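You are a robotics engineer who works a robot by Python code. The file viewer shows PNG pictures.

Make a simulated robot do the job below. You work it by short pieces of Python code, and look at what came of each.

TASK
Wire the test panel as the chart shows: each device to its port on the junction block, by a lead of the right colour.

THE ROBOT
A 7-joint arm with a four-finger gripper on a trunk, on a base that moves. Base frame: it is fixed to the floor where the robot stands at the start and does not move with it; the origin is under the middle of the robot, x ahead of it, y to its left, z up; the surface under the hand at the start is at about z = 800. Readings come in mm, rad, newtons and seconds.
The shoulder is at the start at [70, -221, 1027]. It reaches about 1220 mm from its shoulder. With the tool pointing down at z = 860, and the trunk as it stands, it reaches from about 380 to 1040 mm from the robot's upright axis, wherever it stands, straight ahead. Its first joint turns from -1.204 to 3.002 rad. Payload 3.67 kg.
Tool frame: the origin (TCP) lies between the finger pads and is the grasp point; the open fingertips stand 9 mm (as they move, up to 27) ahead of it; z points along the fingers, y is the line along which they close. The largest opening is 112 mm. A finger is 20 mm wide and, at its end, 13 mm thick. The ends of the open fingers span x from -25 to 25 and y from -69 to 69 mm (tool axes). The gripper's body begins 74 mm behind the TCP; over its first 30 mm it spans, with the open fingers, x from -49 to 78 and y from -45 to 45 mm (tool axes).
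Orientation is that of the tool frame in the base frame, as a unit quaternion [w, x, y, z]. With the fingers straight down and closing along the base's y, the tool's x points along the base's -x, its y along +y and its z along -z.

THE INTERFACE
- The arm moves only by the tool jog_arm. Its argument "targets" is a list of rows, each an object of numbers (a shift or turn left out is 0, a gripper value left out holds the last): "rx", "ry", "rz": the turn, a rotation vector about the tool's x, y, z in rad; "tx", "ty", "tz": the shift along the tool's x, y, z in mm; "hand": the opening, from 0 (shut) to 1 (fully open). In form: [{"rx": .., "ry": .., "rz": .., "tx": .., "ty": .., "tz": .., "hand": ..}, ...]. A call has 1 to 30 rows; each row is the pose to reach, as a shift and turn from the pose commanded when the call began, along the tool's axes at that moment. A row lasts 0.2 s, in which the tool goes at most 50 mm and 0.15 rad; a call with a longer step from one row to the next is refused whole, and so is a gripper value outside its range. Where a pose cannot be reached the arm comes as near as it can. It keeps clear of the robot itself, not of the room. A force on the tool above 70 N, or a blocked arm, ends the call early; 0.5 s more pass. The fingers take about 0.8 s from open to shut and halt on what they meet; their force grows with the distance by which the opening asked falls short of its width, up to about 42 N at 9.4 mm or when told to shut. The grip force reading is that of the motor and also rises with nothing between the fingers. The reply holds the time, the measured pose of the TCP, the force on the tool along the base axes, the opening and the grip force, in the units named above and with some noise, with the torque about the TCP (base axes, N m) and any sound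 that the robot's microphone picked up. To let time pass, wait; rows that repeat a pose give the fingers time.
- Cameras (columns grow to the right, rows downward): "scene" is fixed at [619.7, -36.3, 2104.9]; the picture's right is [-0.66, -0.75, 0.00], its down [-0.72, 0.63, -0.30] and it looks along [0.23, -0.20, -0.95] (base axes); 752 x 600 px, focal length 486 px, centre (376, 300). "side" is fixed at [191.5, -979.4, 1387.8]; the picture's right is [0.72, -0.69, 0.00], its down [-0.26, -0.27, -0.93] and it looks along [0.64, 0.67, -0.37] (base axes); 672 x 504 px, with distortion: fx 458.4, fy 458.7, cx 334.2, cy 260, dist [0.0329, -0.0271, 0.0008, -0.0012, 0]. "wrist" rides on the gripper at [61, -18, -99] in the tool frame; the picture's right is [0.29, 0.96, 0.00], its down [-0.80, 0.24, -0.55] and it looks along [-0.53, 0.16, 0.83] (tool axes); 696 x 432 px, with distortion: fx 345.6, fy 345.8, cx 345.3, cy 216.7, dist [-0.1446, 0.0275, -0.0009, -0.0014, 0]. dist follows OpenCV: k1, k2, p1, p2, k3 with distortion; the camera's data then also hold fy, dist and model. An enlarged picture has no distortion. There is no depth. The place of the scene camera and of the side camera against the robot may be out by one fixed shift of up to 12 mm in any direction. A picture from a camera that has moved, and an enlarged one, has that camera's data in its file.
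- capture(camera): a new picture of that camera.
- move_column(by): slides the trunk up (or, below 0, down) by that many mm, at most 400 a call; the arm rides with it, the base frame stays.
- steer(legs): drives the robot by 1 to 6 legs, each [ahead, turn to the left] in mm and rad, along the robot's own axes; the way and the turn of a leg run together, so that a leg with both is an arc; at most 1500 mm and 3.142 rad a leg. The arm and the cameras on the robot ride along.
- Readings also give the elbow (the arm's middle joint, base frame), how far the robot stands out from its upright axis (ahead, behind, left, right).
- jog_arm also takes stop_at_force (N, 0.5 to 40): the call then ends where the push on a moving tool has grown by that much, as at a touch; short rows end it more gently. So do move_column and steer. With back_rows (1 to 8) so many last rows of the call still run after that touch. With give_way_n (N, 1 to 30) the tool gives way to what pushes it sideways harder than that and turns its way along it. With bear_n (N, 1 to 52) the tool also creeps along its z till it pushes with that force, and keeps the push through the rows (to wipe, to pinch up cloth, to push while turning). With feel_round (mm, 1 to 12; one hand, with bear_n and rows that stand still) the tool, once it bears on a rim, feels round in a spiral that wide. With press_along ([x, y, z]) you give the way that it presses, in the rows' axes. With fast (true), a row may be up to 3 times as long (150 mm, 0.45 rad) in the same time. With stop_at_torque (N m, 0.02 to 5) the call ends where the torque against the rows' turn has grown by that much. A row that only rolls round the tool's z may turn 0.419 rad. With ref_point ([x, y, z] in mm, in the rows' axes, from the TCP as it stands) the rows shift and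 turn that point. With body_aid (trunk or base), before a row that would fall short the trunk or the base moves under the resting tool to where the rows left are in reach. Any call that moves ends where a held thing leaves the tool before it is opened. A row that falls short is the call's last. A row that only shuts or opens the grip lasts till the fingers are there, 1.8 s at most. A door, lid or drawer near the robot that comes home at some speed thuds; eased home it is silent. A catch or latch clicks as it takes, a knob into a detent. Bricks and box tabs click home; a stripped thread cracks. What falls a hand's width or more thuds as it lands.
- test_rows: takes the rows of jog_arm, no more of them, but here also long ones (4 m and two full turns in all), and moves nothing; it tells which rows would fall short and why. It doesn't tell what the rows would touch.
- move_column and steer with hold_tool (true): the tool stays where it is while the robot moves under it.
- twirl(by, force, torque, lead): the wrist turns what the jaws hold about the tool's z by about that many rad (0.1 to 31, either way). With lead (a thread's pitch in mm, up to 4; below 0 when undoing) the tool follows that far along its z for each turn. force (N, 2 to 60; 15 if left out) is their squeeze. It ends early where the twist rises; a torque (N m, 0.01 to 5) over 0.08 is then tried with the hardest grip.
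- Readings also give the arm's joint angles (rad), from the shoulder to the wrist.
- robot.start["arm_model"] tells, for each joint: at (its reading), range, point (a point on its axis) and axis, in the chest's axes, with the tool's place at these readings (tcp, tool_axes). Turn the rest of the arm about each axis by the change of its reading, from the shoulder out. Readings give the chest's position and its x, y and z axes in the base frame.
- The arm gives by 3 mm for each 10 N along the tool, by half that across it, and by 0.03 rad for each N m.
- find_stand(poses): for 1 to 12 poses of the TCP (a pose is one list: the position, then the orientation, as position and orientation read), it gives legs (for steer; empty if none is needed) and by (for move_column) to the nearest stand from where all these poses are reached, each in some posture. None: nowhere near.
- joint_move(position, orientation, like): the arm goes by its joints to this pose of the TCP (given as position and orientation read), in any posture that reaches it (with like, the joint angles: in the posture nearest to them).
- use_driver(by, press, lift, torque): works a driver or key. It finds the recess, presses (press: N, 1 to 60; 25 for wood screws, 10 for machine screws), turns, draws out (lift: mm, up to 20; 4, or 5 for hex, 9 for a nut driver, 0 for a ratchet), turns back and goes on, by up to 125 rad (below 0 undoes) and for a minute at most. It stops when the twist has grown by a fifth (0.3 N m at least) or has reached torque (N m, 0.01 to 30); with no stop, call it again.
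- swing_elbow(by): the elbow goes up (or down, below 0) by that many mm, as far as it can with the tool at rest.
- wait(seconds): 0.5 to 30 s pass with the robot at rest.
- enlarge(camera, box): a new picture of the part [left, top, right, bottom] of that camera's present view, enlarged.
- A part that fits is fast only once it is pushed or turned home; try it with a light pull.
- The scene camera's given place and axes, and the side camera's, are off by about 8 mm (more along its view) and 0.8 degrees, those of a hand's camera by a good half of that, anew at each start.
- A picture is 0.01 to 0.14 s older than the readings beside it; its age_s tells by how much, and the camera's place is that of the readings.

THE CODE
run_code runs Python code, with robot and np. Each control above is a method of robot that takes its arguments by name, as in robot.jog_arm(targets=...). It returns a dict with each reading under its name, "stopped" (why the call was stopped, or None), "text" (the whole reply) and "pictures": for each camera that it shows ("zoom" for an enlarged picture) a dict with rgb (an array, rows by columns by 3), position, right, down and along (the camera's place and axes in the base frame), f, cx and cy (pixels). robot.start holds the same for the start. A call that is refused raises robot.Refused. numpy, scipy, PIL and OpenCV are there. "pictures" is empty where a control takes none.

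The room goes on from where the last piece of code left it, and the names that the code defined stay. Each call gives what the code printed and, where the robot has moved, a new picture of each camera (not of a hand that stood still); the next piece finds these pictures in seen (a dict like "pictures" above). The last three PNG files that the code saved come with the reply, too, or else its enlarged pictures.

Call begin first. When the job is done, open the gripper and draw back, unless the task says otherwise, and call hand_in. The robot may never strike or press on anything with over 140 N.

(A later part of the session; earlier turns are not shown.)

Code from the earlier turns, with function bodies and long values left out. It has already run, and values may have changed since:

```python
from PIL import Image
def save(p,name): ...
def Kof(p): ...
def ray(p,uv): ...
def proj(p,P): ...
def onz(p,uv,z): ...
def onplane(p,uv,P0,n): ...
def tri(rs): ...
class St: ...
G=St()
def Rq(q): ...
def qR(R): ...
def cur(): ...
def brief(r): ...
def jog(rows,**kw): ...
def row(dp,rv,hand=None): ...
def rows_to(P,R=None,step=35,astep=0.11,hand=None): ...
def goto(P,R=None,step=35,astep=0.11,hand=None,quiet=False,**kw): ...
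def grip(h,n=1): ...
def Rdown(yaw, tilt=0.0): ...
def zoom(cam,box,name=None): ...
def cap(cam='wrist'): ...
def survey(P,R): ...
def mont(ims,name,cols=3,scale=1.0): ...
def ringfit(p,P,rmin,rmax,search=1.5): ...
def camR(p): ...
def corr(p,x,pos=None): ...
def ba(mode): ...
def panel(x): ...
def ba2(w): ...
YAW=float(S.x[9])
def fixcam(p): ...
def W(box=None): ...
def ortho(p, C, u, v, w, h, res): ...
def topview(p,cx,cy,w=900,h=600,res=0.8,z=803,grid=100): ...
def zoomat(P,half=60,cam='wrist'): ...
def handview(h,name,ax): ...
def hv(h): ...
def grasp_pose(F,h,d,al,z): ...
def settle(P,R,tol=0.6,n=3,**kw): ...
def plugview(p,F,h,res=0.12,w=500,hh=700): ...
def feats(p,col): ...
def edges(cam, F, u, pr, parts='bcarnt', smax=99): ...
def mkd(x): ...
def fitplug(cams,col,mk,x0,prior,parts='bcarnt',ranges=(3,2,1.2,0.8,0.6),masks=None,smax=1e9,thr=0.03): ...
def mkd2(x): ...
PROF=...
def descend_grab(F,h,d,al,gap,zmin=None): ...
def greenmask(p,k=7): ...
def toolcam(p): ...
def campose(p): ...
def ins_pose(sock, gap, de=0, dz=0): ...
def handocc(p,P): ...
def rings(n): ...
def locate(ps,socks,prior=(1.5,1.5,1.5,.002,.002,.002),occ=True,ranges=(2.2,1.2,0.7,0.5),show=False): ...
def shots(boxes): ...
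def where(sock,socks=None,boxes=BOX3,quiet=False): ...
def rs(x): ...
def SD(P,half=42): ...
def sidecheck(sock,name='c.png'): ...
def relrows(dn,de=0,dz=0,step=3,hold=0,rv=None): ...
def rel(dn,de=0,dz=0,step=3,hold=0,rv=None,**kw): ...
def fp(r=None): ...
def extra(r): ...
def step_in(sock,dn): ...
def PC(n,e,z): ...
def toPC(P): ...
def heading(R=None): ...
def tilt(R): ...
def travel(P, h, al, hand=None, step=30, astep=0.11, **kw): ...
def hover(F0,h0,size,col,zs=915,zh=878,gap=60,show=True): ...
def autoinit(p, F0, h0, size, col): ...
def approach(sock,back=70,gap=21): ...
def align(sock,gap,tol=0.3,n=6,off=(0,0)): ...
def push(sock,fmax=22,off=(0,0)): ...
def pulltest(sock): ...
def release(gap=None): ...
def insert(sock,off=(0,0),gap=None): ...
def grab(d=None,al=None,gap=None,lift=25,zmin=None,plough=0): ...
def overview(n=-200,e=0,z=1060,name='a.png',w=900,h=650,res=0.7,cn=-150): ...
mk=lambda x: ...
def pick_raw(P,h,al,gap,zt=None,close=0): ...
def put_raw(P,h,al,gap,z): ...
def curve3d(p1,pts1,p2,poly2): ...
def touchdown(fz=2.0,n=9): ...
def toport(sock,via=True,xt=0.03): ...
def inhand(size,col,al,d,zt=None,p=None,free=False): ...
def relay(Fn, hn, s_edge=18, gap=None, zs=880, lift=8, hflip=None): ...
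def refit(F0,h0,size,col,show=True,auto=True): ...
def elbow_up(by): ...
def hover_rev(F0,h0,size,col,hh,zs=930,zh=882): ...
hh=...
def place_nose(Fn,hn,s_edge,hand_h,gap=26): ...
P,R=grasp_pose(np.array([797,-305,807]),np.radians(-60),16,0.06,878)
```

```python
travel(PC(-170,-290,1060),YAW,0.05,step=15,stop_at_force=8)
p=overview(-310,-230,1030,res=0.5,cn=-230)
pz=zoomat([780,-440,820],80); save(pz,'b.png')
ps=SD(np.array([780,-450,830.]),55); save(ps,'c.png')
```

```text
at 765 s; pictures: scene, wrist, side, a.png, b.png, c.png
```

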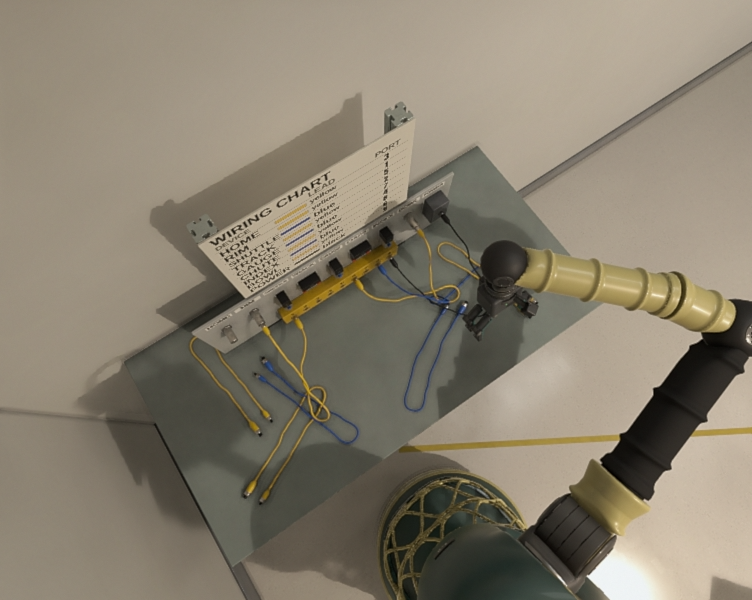

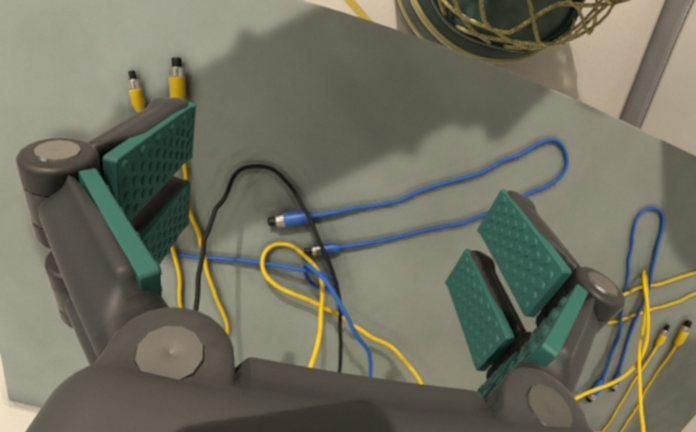

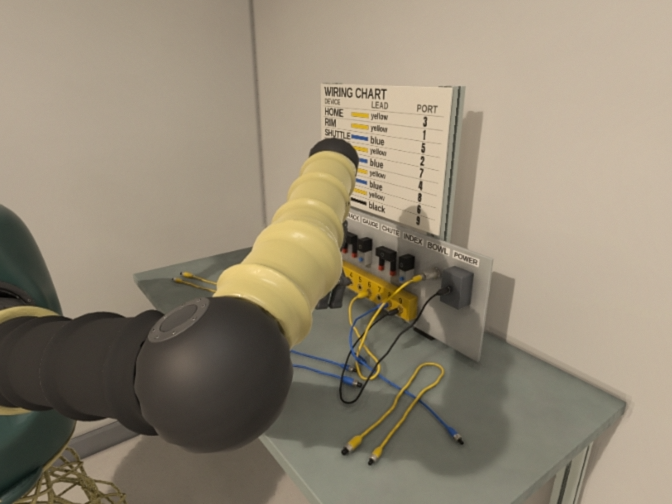

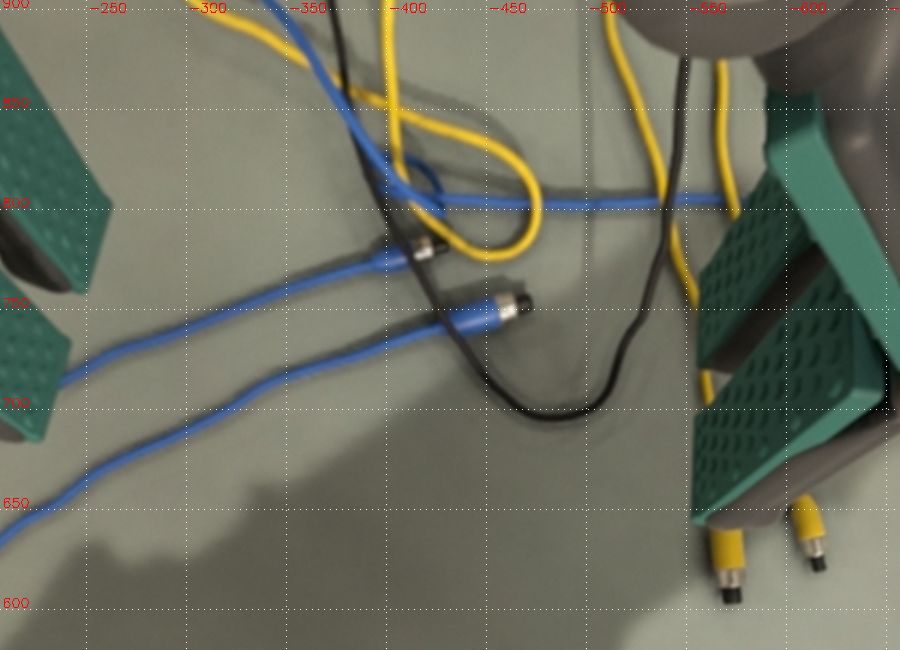

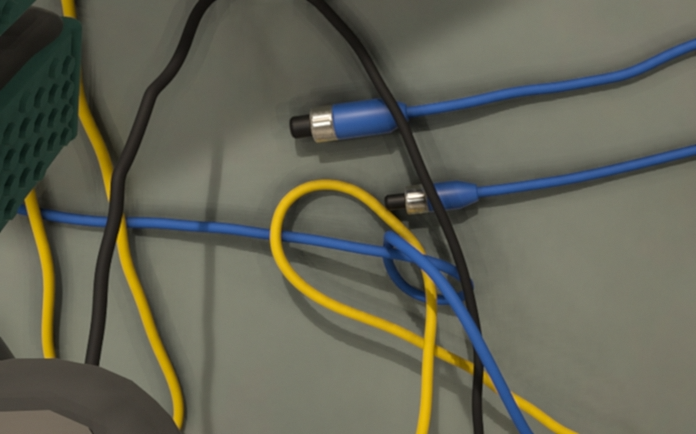

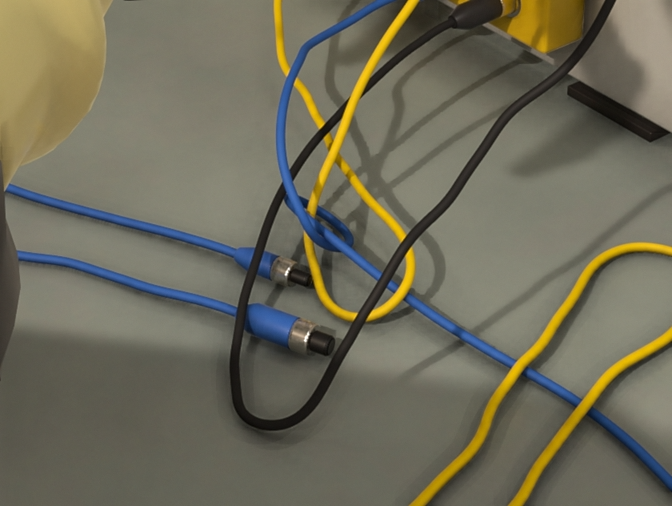

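```python
hh=np.radians(112)
travel([690,-250,960],hh,0,hand=50/112); travel([680,-235,900],hh,0); G.last=robot.wait(seconds=0.7)
Image.fromarray(topview(W(),680,-210,700,500,0.3,z=802,grid=20)).save('a.png')
```

```text
at 772 s; pictures: scene, wrist, side, a.png
```

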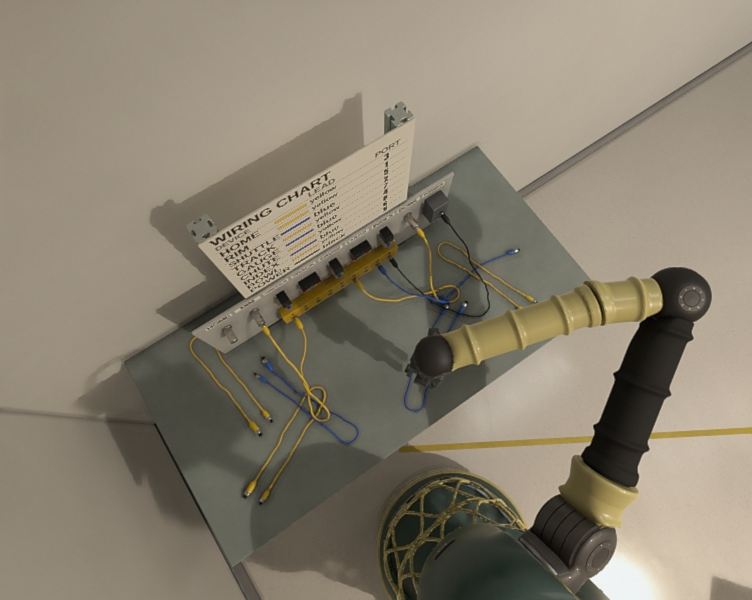

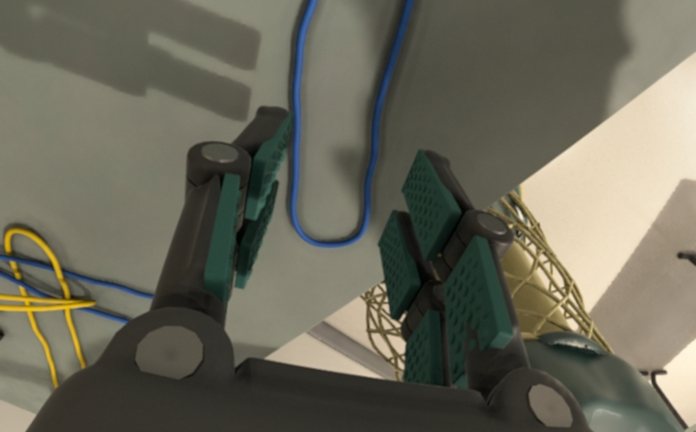

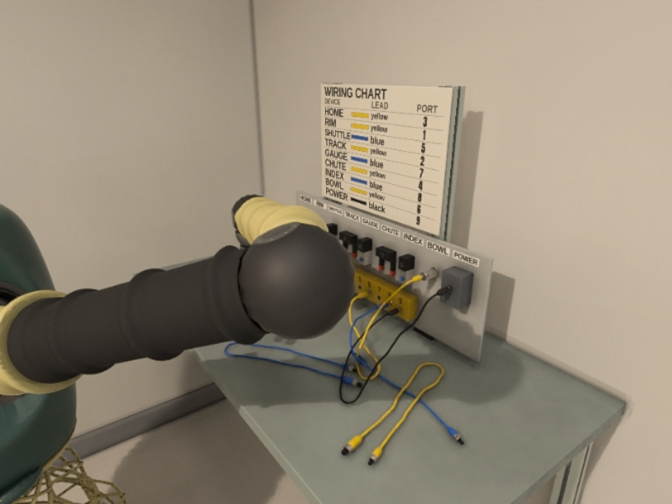

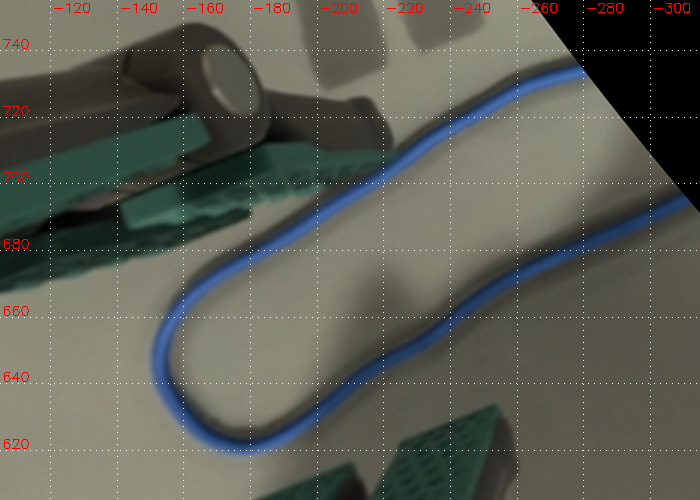

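```python
hh=np.radians(120)
travel([669,-210,880],hh,-0.03,hand=9/112); grip(9/112)
travel([669,-210,845],hh,-0.03,step=10); settle(np.array([669,-210,845.]),Rdown(hh,-0.03),n=2)
travel([669,-210,831],hh,-0.03,step=4,stop_at_force=6); touchdown(1.5)
z=cur()[0][2]+0.6
travel([656,-180,z],np.radians(110),-0.03,step=6)
brief(G.last)
travel([645,-55,z],np.radians(100),-0.03,step=8); brief(G.last)
travel([648,-66,z+3],np.radians(100),-0.03,step=6)
travel([648,-66,930],np.radians(100),0,step=15)
p=overview(-320,0,1030,res=0.6,cn=-240)
```

```text
touch [668.3, -208.6, 826.7] [-0.62  0.87  3.54]
t 780.8 pos [656.6, -181.5, 827.3] q [0.009, 0.819, -0.574, 0.013] F [0.5, -0.8, 3.1] gap 9.2 gf 0.1 stop None
t 784.4 pos [644.3, -55.5, 829.2] q [0.011, 0.768, -0.64, 0.011] F [-0.3, 0.7, 2.0] gap 9.2 gf 0.1 stop None
at 792 s; pictures: scene, wrist, side, a.png
```

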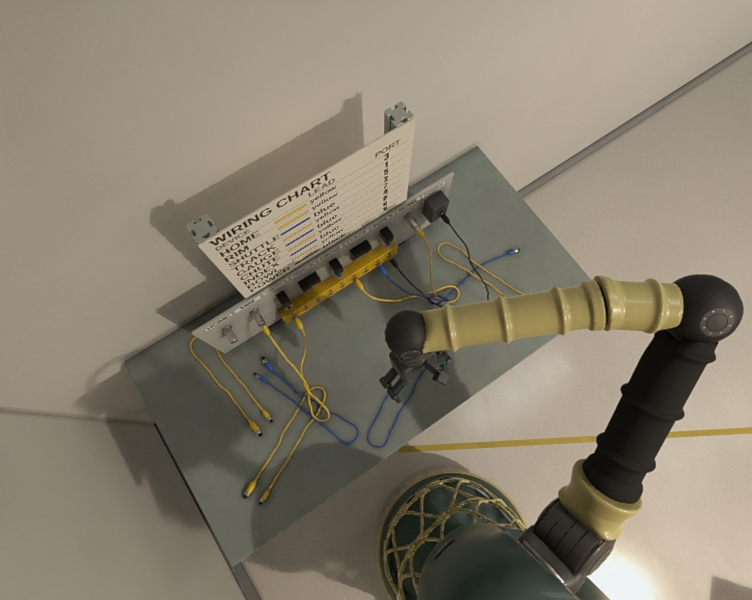

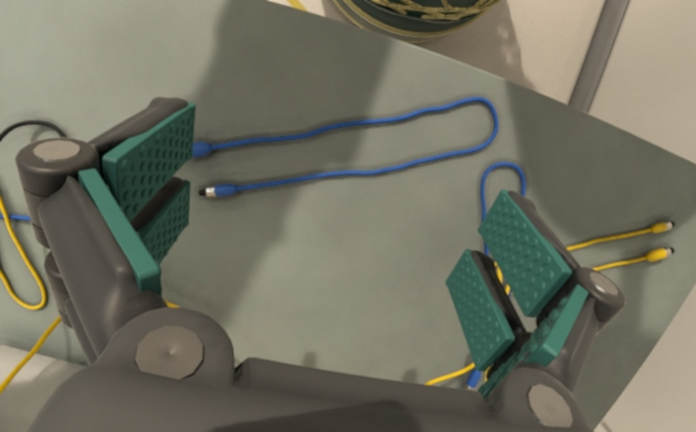

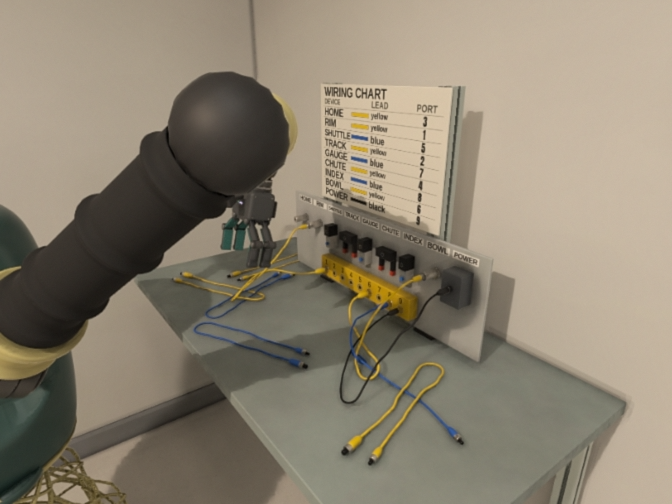

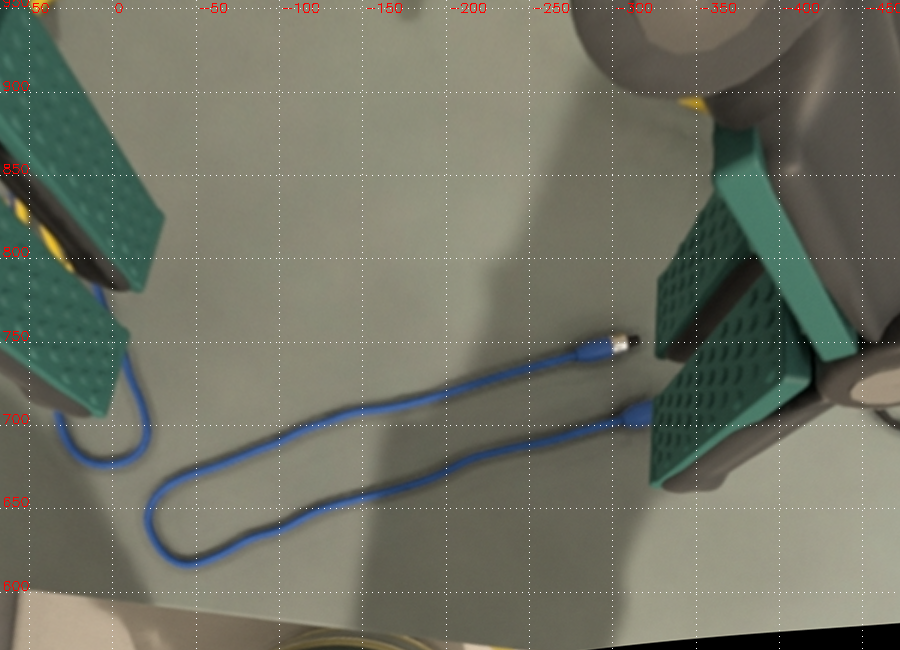

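```python
hover(np.array([715,-345]),np.radians(-76),'L','b',zs=930)
if G.q[0]>45 and grab():
    travel([760,-300,910],-0.9,G.al,step=15,stop_at_force=6)
    travel(PC(-150,-60,925),YAW,G.al,step=15,stop_at_force=6)
    e=toport('7',xt=0.005)
```

```text
plug [ 711.84 -341.84  807.25] heading -1.306 (60, 62, 0.136) J [2.744, 0.768, 0.351, 2.29, -1.155, -1.056, 2.244]
touch [ 2.29 -0.37  0.96] [0.3  0.37 2.88]
gap 13.5 41.9 []
inhand d 18.9 y 0.27 (26, 62, 0.107) F [-43.79   0.27  25.68]
ring n, tip e, tip z: [-23.72   1.42   0.87] dir [0.018, 0.003] corr [-0.07 -0.46  0.49] {'9': 21, '7': 8, '1': 19, '2': 46, '3': 54}
box clearance to block face 5.7
at 819 s; pictures: scene, wrist, side, c.png, a.png, b.png
```

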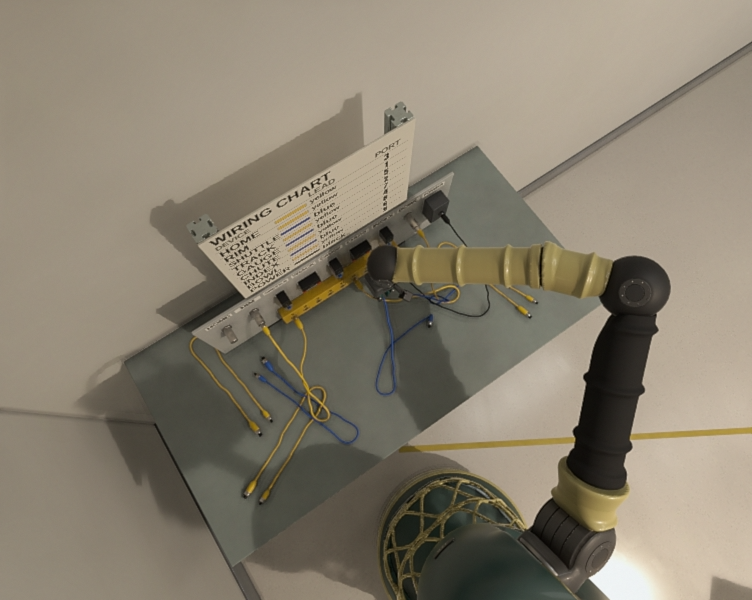

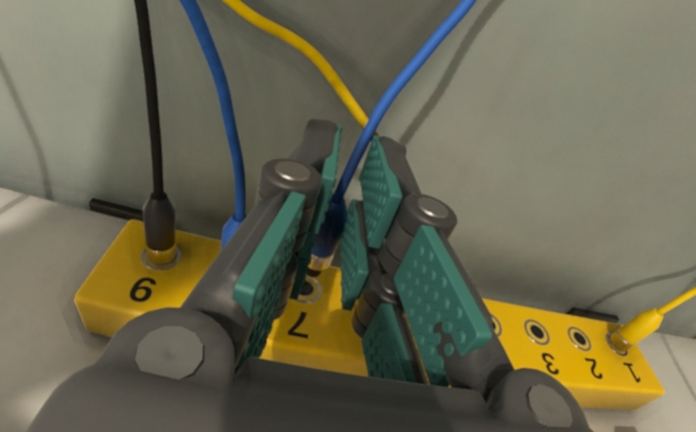

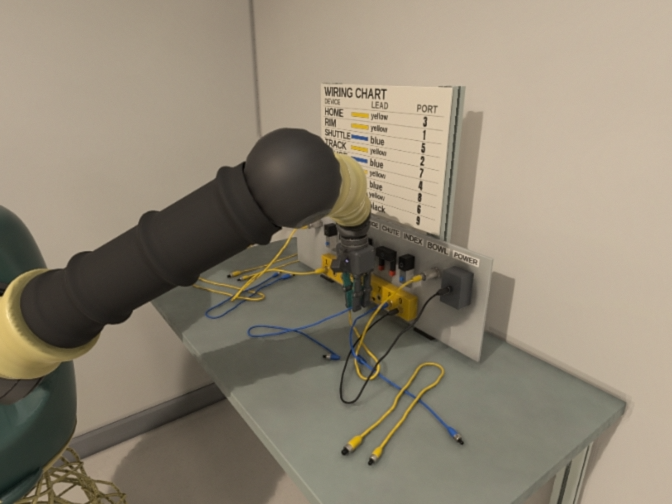

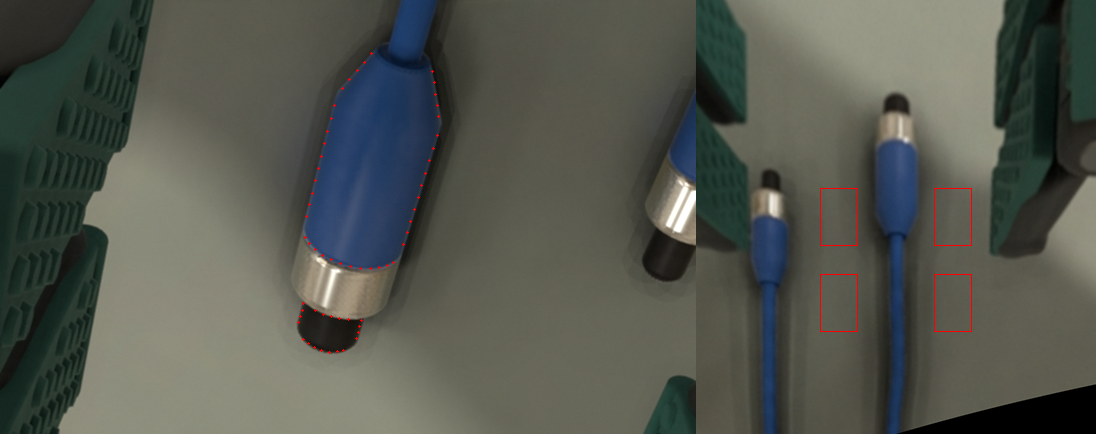

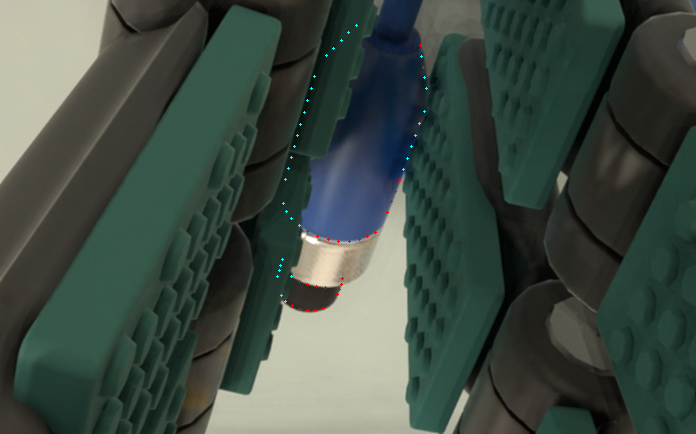

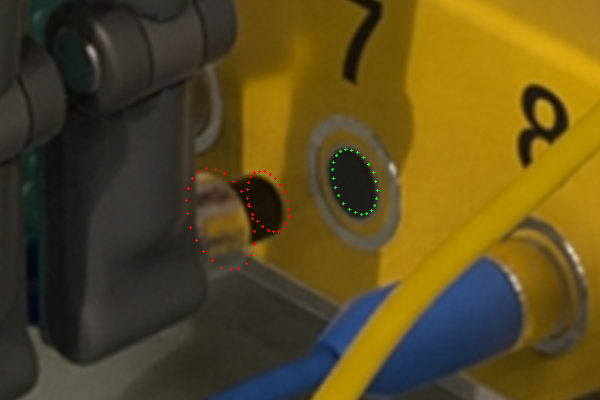

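```python
if insert('7',off=(0.2,0.3),gap=22):
    travel(PC(-130,-50,1040),YAW,0.05,step=15,stop_at_force=8)
    p=overview(-280,-90,1070,res=0.7,cn=-220)
```

```text
aligned [-12.1   -0.29  -0.15]
F [-0.6  0.   0. ] e [-8.7  1.4  0.2] 
F [-2.9  0.3 -1.4] e [-7.   0.5 -0. ] 
F [-6.8 -0.   0.4] e [-4.7  0.7 -0.4] 
F [-10.7  -1.3   0.6] e [-3.7  0.5 -0.1] 
F [-8.6  0.1 -0.6] e [ 0.3  0.8 -0.4] ['heard: snap']
F [-8.6  0.1 -0.6] e [ 0.3  0.8 -0.4] ['heard: snap']
pull [6.78 0.39 1.02] moved 0.03 ring 0.3 []
at 847 s; pictures: scene, wrist, side, c.png, a.png
```

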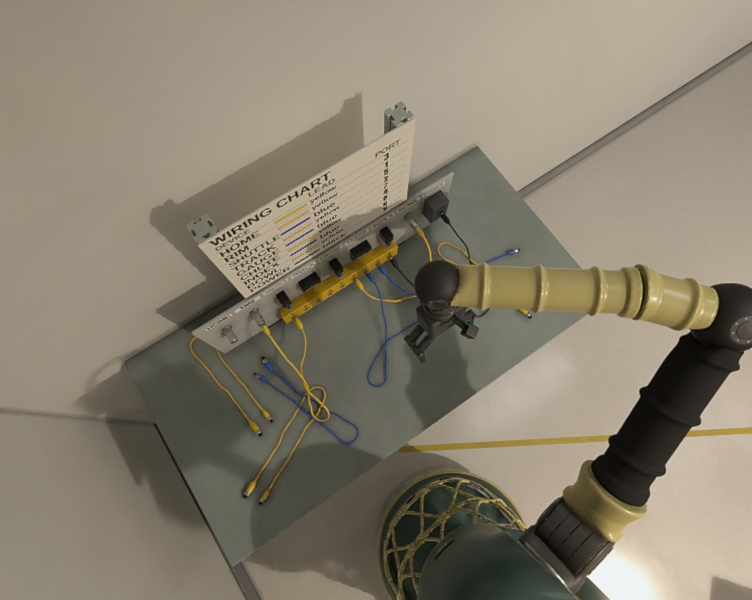

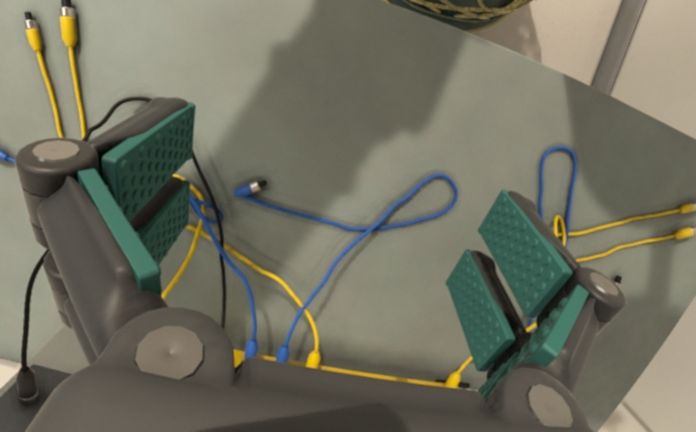

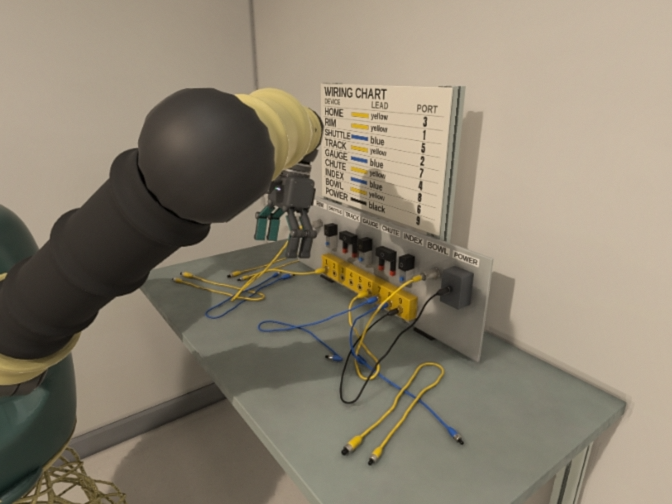

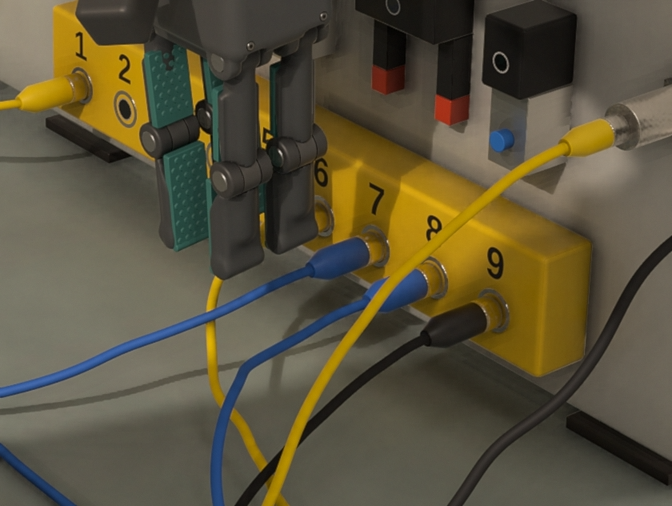

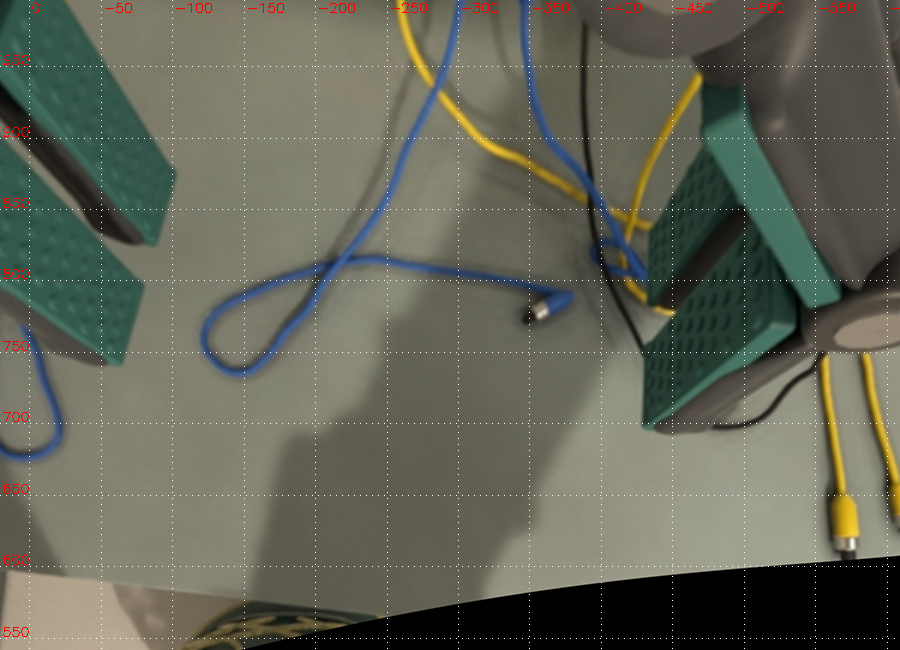

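```python
travel([660,-500,1020],1.5,0.0,hand=60/112); print(G.last['joint angles'])
travel([660,-560,960],2.7,0.09); print(G.last['joint angles'],G.last['elbow'],[l for l in G.last['text'].split('\n') if 'allow' in l])
hover(np.array([612,-571]),np.radians(184),'L','y',zs=930); print(G.last['elbow'])
```

```text
[2.71, 1.482, 0.904, 2.1, -1.257, -1.923, -0.864]
[2.663, 1.583, 0.855, 2.03, -1.325, -1.97, -2.187] [258.3, -741.2, 1012.8] ["joints allow a turn about the tool's z of: [5.061, -0.698]"]
plug [ 611.52 -571.23  807.25] heading 3.239 (57, 62, 0.151) J [2.594, 1.635, 0.784, 2.073, -1.468, -1.888, -2.731]
[250.0, -741.1, 984.7]
at 857 s; pictures: scene, wrist, side, c.png
```

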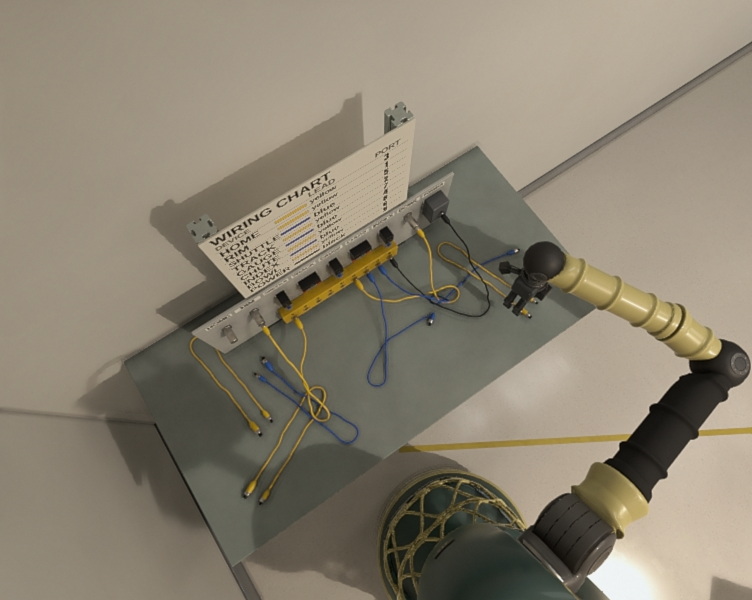

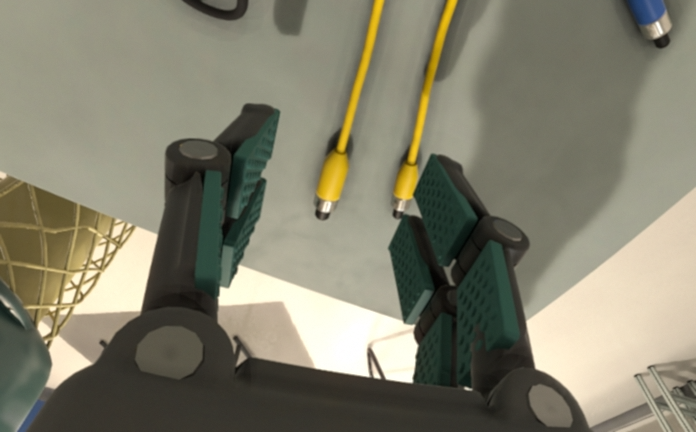

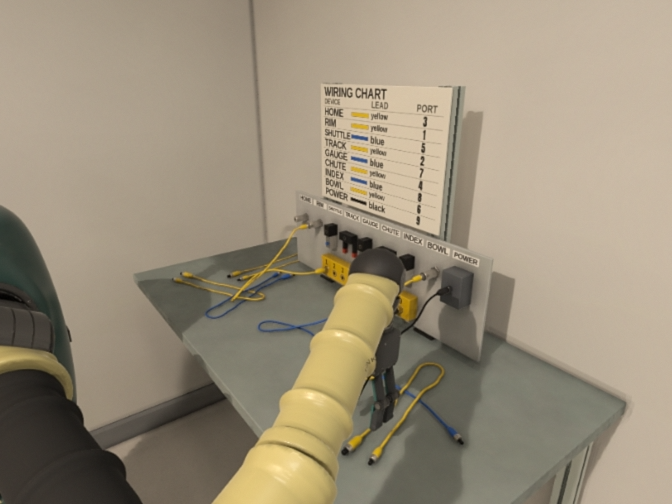

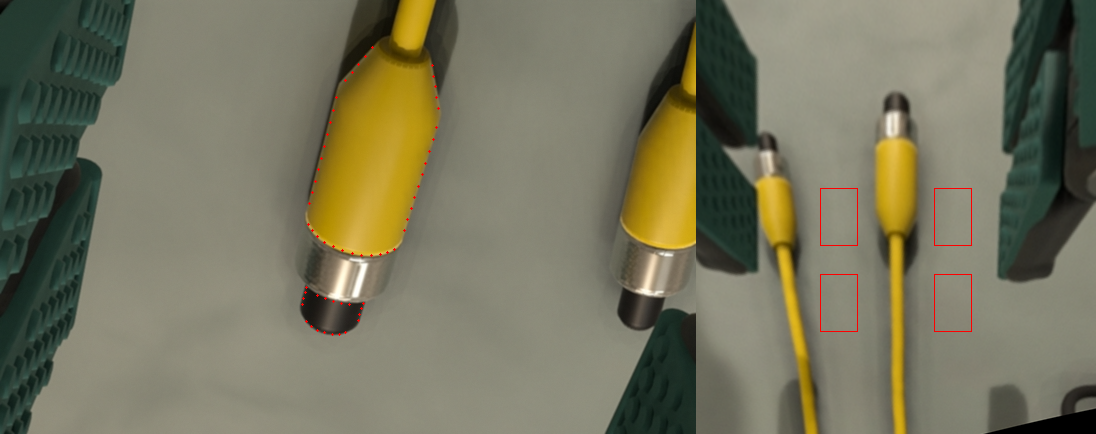

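```python
r=robot.move_column(by=110,hold_tool=True); G.last=r; print(r['elbow'],r['joint angles'],extra(r))
G.last=robot.wait(seconds=0.7)
refit(G.plug[0],G.plug[1],'L','y',auto=False)
if G.q[0]>45 and grab():
    travel([590,-560,960],2.9,G.al,step=15,stop_at_force=6); print(G.last['joint angles'])
    travel([590,-480,1090],2.0,G.al,step=15,stop_at_force=6); print(G.last['joint angles'])
    travel([650,-330,1090],1.0,G.al,step=15,stop_at_force=6); print(G.last['joint angles'])
```

```text
[235.8, -742.2, 1076.6] [2.45, 1.669, 0.703, 2.091, -1.597, -1.703, -2.754] []
plug [ 611.5  -570.14  807.25] heading 3.239 (44, 62, 0.158) J [2.45, 1.669, 0.703, 2.091, -1.597, -1.703, -2.754]
at 860 s; pictures: scene, wrist, side, c.png
```

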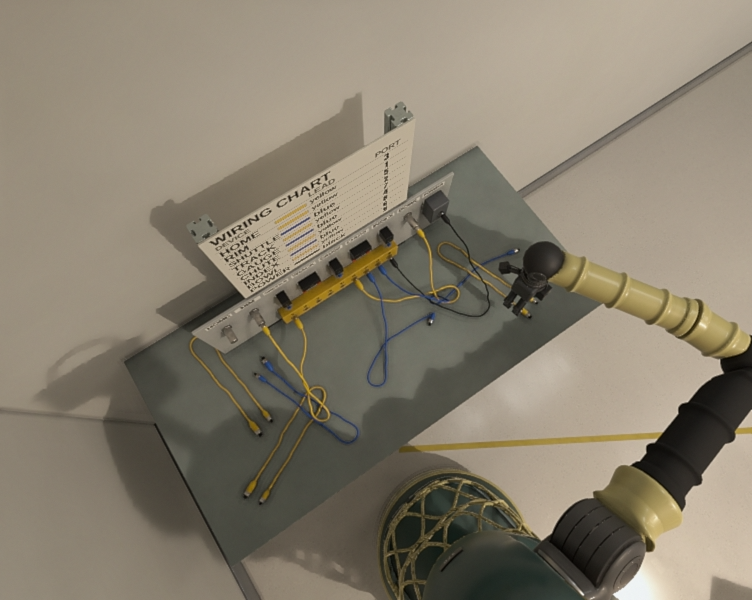

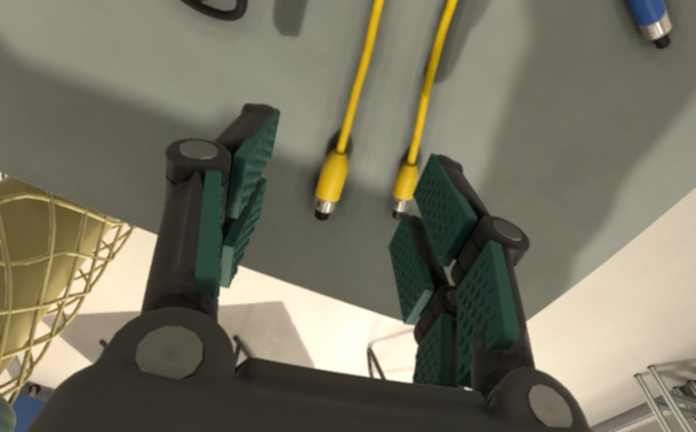

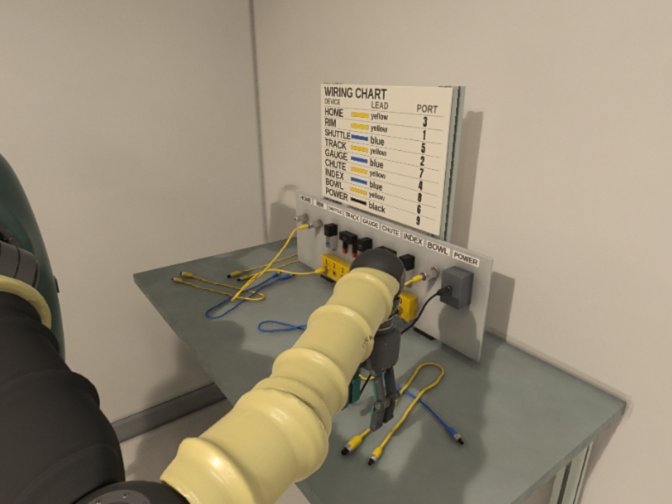

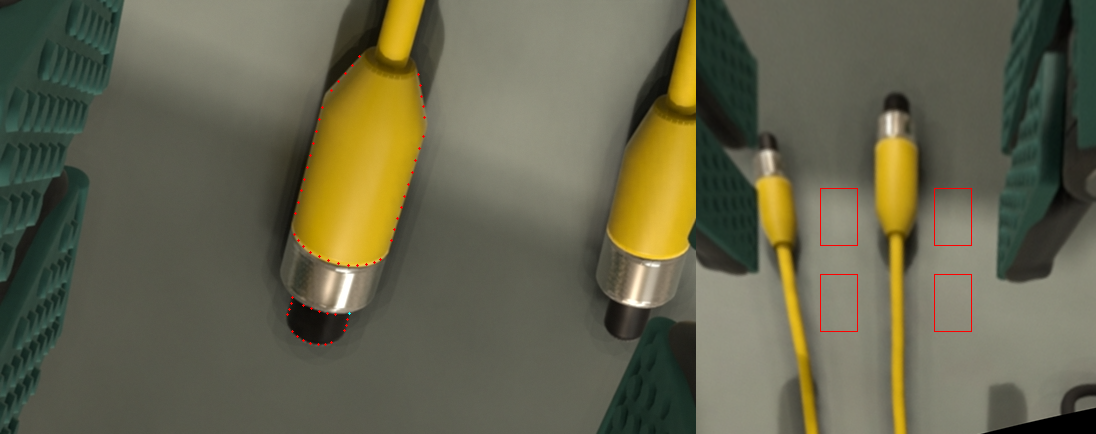

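```python
PROF['L']['r']=7.15
if grab():
    travel([590,-560,960],2.9,G.al,step=15,stop_at_force=6); print(G.last['joint angles'])
    travel([590,-480,1090],2.0,G.al,step=15,stop_at_force=6); print(G.last['joint angles'])
    travel([650,-330,1090],1.0,G.al,step=15,stop_at_force=6); print(G.last['joint angles'])
```

```text
touch [0.77 0.37 0.06] [-0.89 -1.19  3.05]
gap 14.1 41.8 []
inhand d 21.2 y 0.09 (29, 62, 0.143) F [-46.12   0.09  25.89]
[2.412, 1.806, 1.012, 2.217, -1.491, -1.953, -2.416]
[2.503, 1.639, 1.148, 2.243, -1.182, -1.976, -1.285]
[2.471, 1.318, 1.075, 2.311, -1.157, -1.627, -0.03]
at 888 s; pictures: scene, wrist, side, a.png
```

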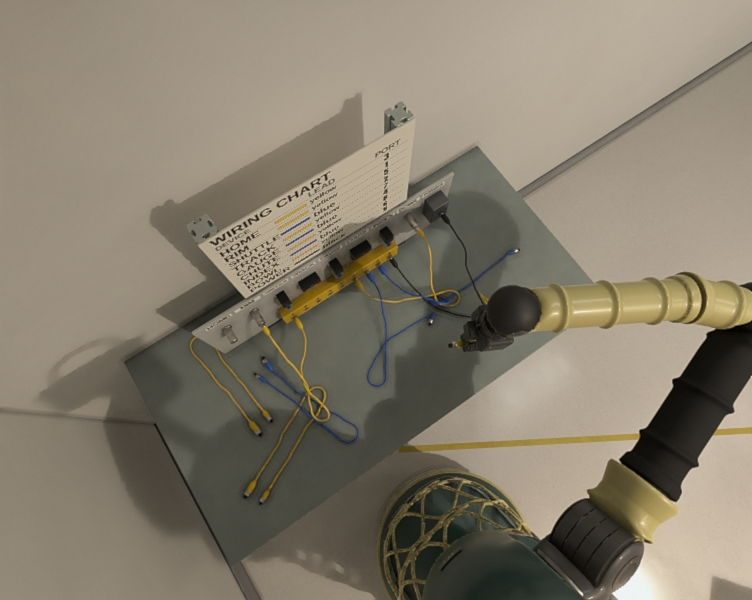

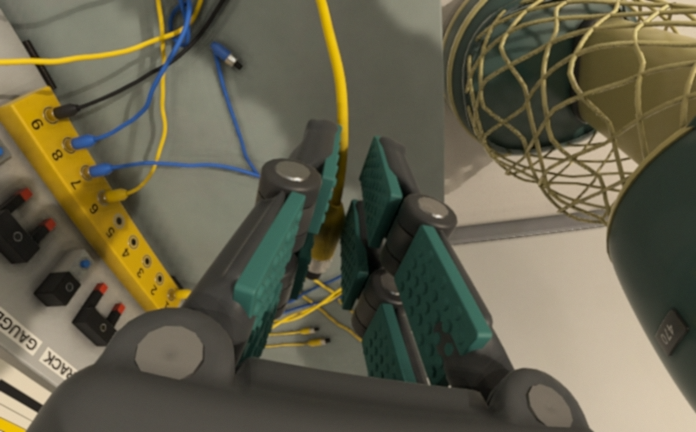

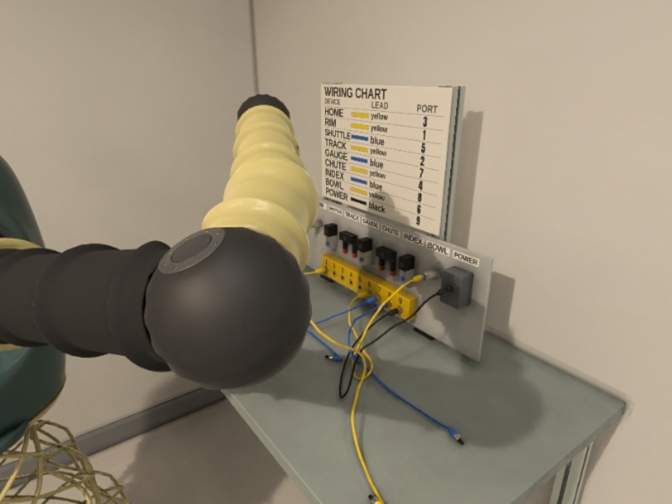

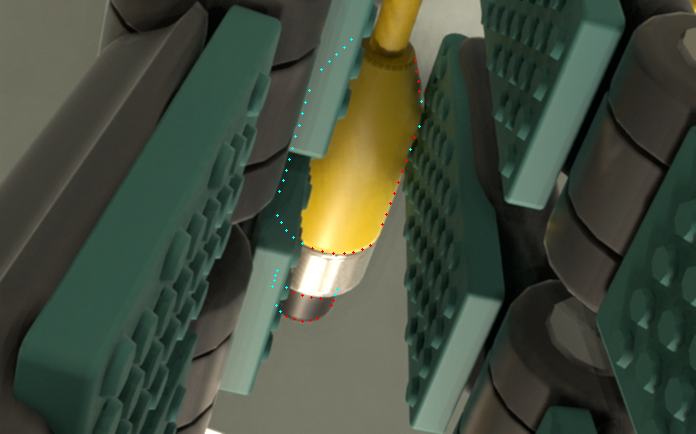

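```python
travel([690,-200,990],1.0,G.al,step=15,stop_at_force=6)
travel([740,-150,930],0.5,G.al,step=15,stop_at_force=6)
e=toport('4',xt=0.005)
```

```text
ring n, tip e, tip z: [-22.73   0.03  -0.25] dir [0.012, 0.005] corr [-0.7   0.07 -0.08] {'6': 16, '7': 17, '8': 19, '4': 20}
box clearance to block face 8.0
at 909 s; pictures: scene, wrist, side, b.png
```

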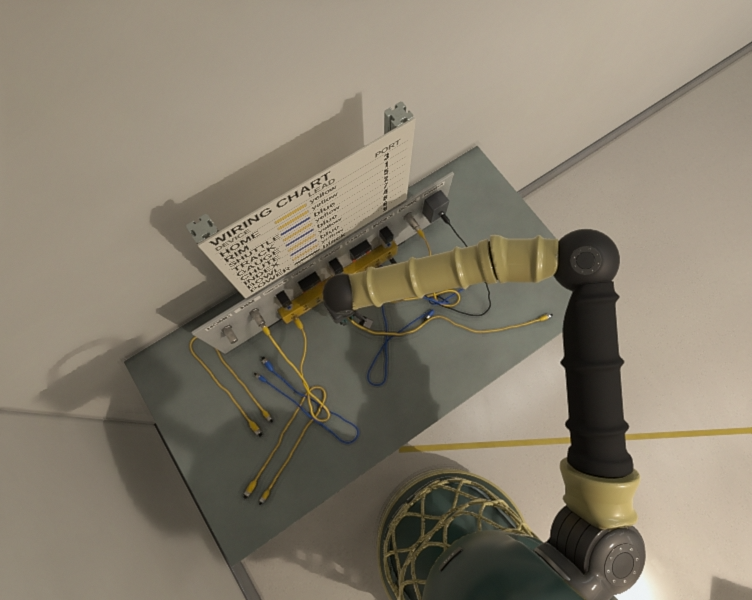

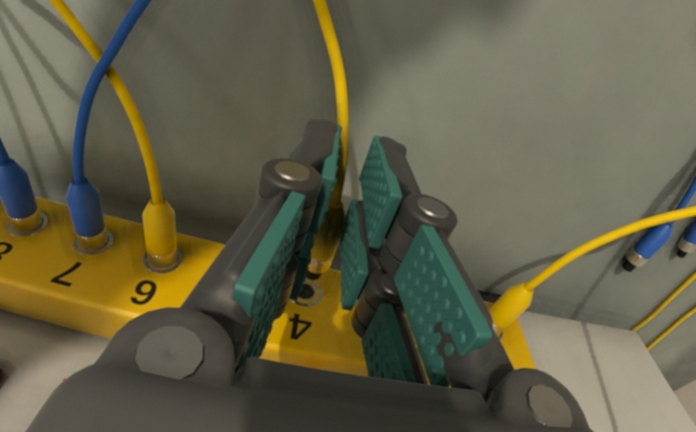

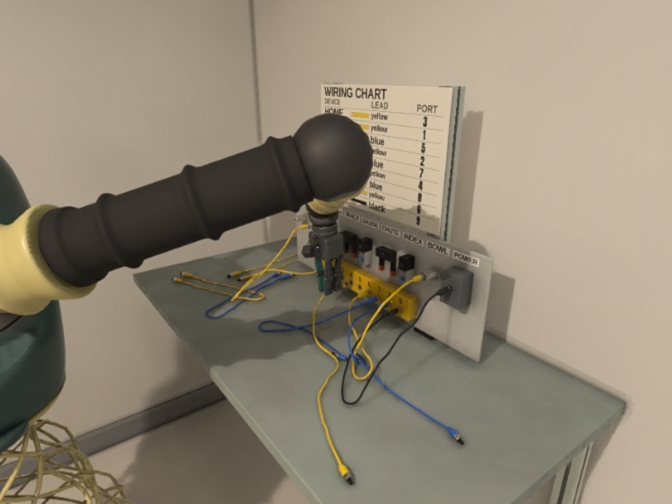

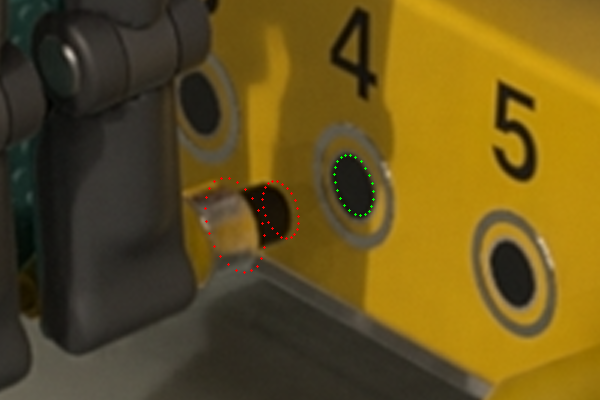

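```python
_rings=rings
def rings(n):
    if n in G.done:
        if n.isdigit(): return [(9.3,1,'y'),(7.7,-1,'y')]
        return []
    return _rings(n)
print(G.done); e=where('4')
if insert('4',gap=23):
    travel(PC(-140,30,1040),YAW,0.05,step=15,stop_at_force=8)
    travel([800,-500,1080],-0.8,0.05,hand=60/112)
    hover(np.array([775,-682]),np.radians(-107),'S','b',zs=960)
```

```text
['6', 'BOWL', '1', 'RIM', '9', '8', 'POWER', '7']
ring n, tip e, tip z: [-22.69   0.06  -0.27] dir [0.012, 0.005] corr [-0.68  0.1  -0.04] {'6': 19, '7': 16, '8': 13, '4': 20}
aligned [-11.8   -0.27  -0.21]
F [-0.1  0.2 -0.1] e [-9.7  0.2  0.3] 
F [-1.9 -0.7 -0.9] e [-7.8 -0.6  0.5] 
F [-5.8 -1.6 -1. ] e [-5.8 -0.1  0. ] 
F [-9.6 -0.7  0.4] e [-4.4  0.  -0. ] 
F [-9.6  0.   0.7] e [-0.7 -0.1  0.4] ['heard: snap']
F [-9.6  0.   0.7] e [-0.7 -0.1  0.4] ['heard: snap']
pull [3.91 1.49 0.08] moved 0.04 ring -0.68 []
plug [ 769.02 -686.16  806.  ] heading -1.949 (59, 62, 0.108) J [2.386, 1.417, 0.639, 1.752, -1.529, -1.457, 2.15]
at 944 s; pictures: scene, wrist, side, c.png
```

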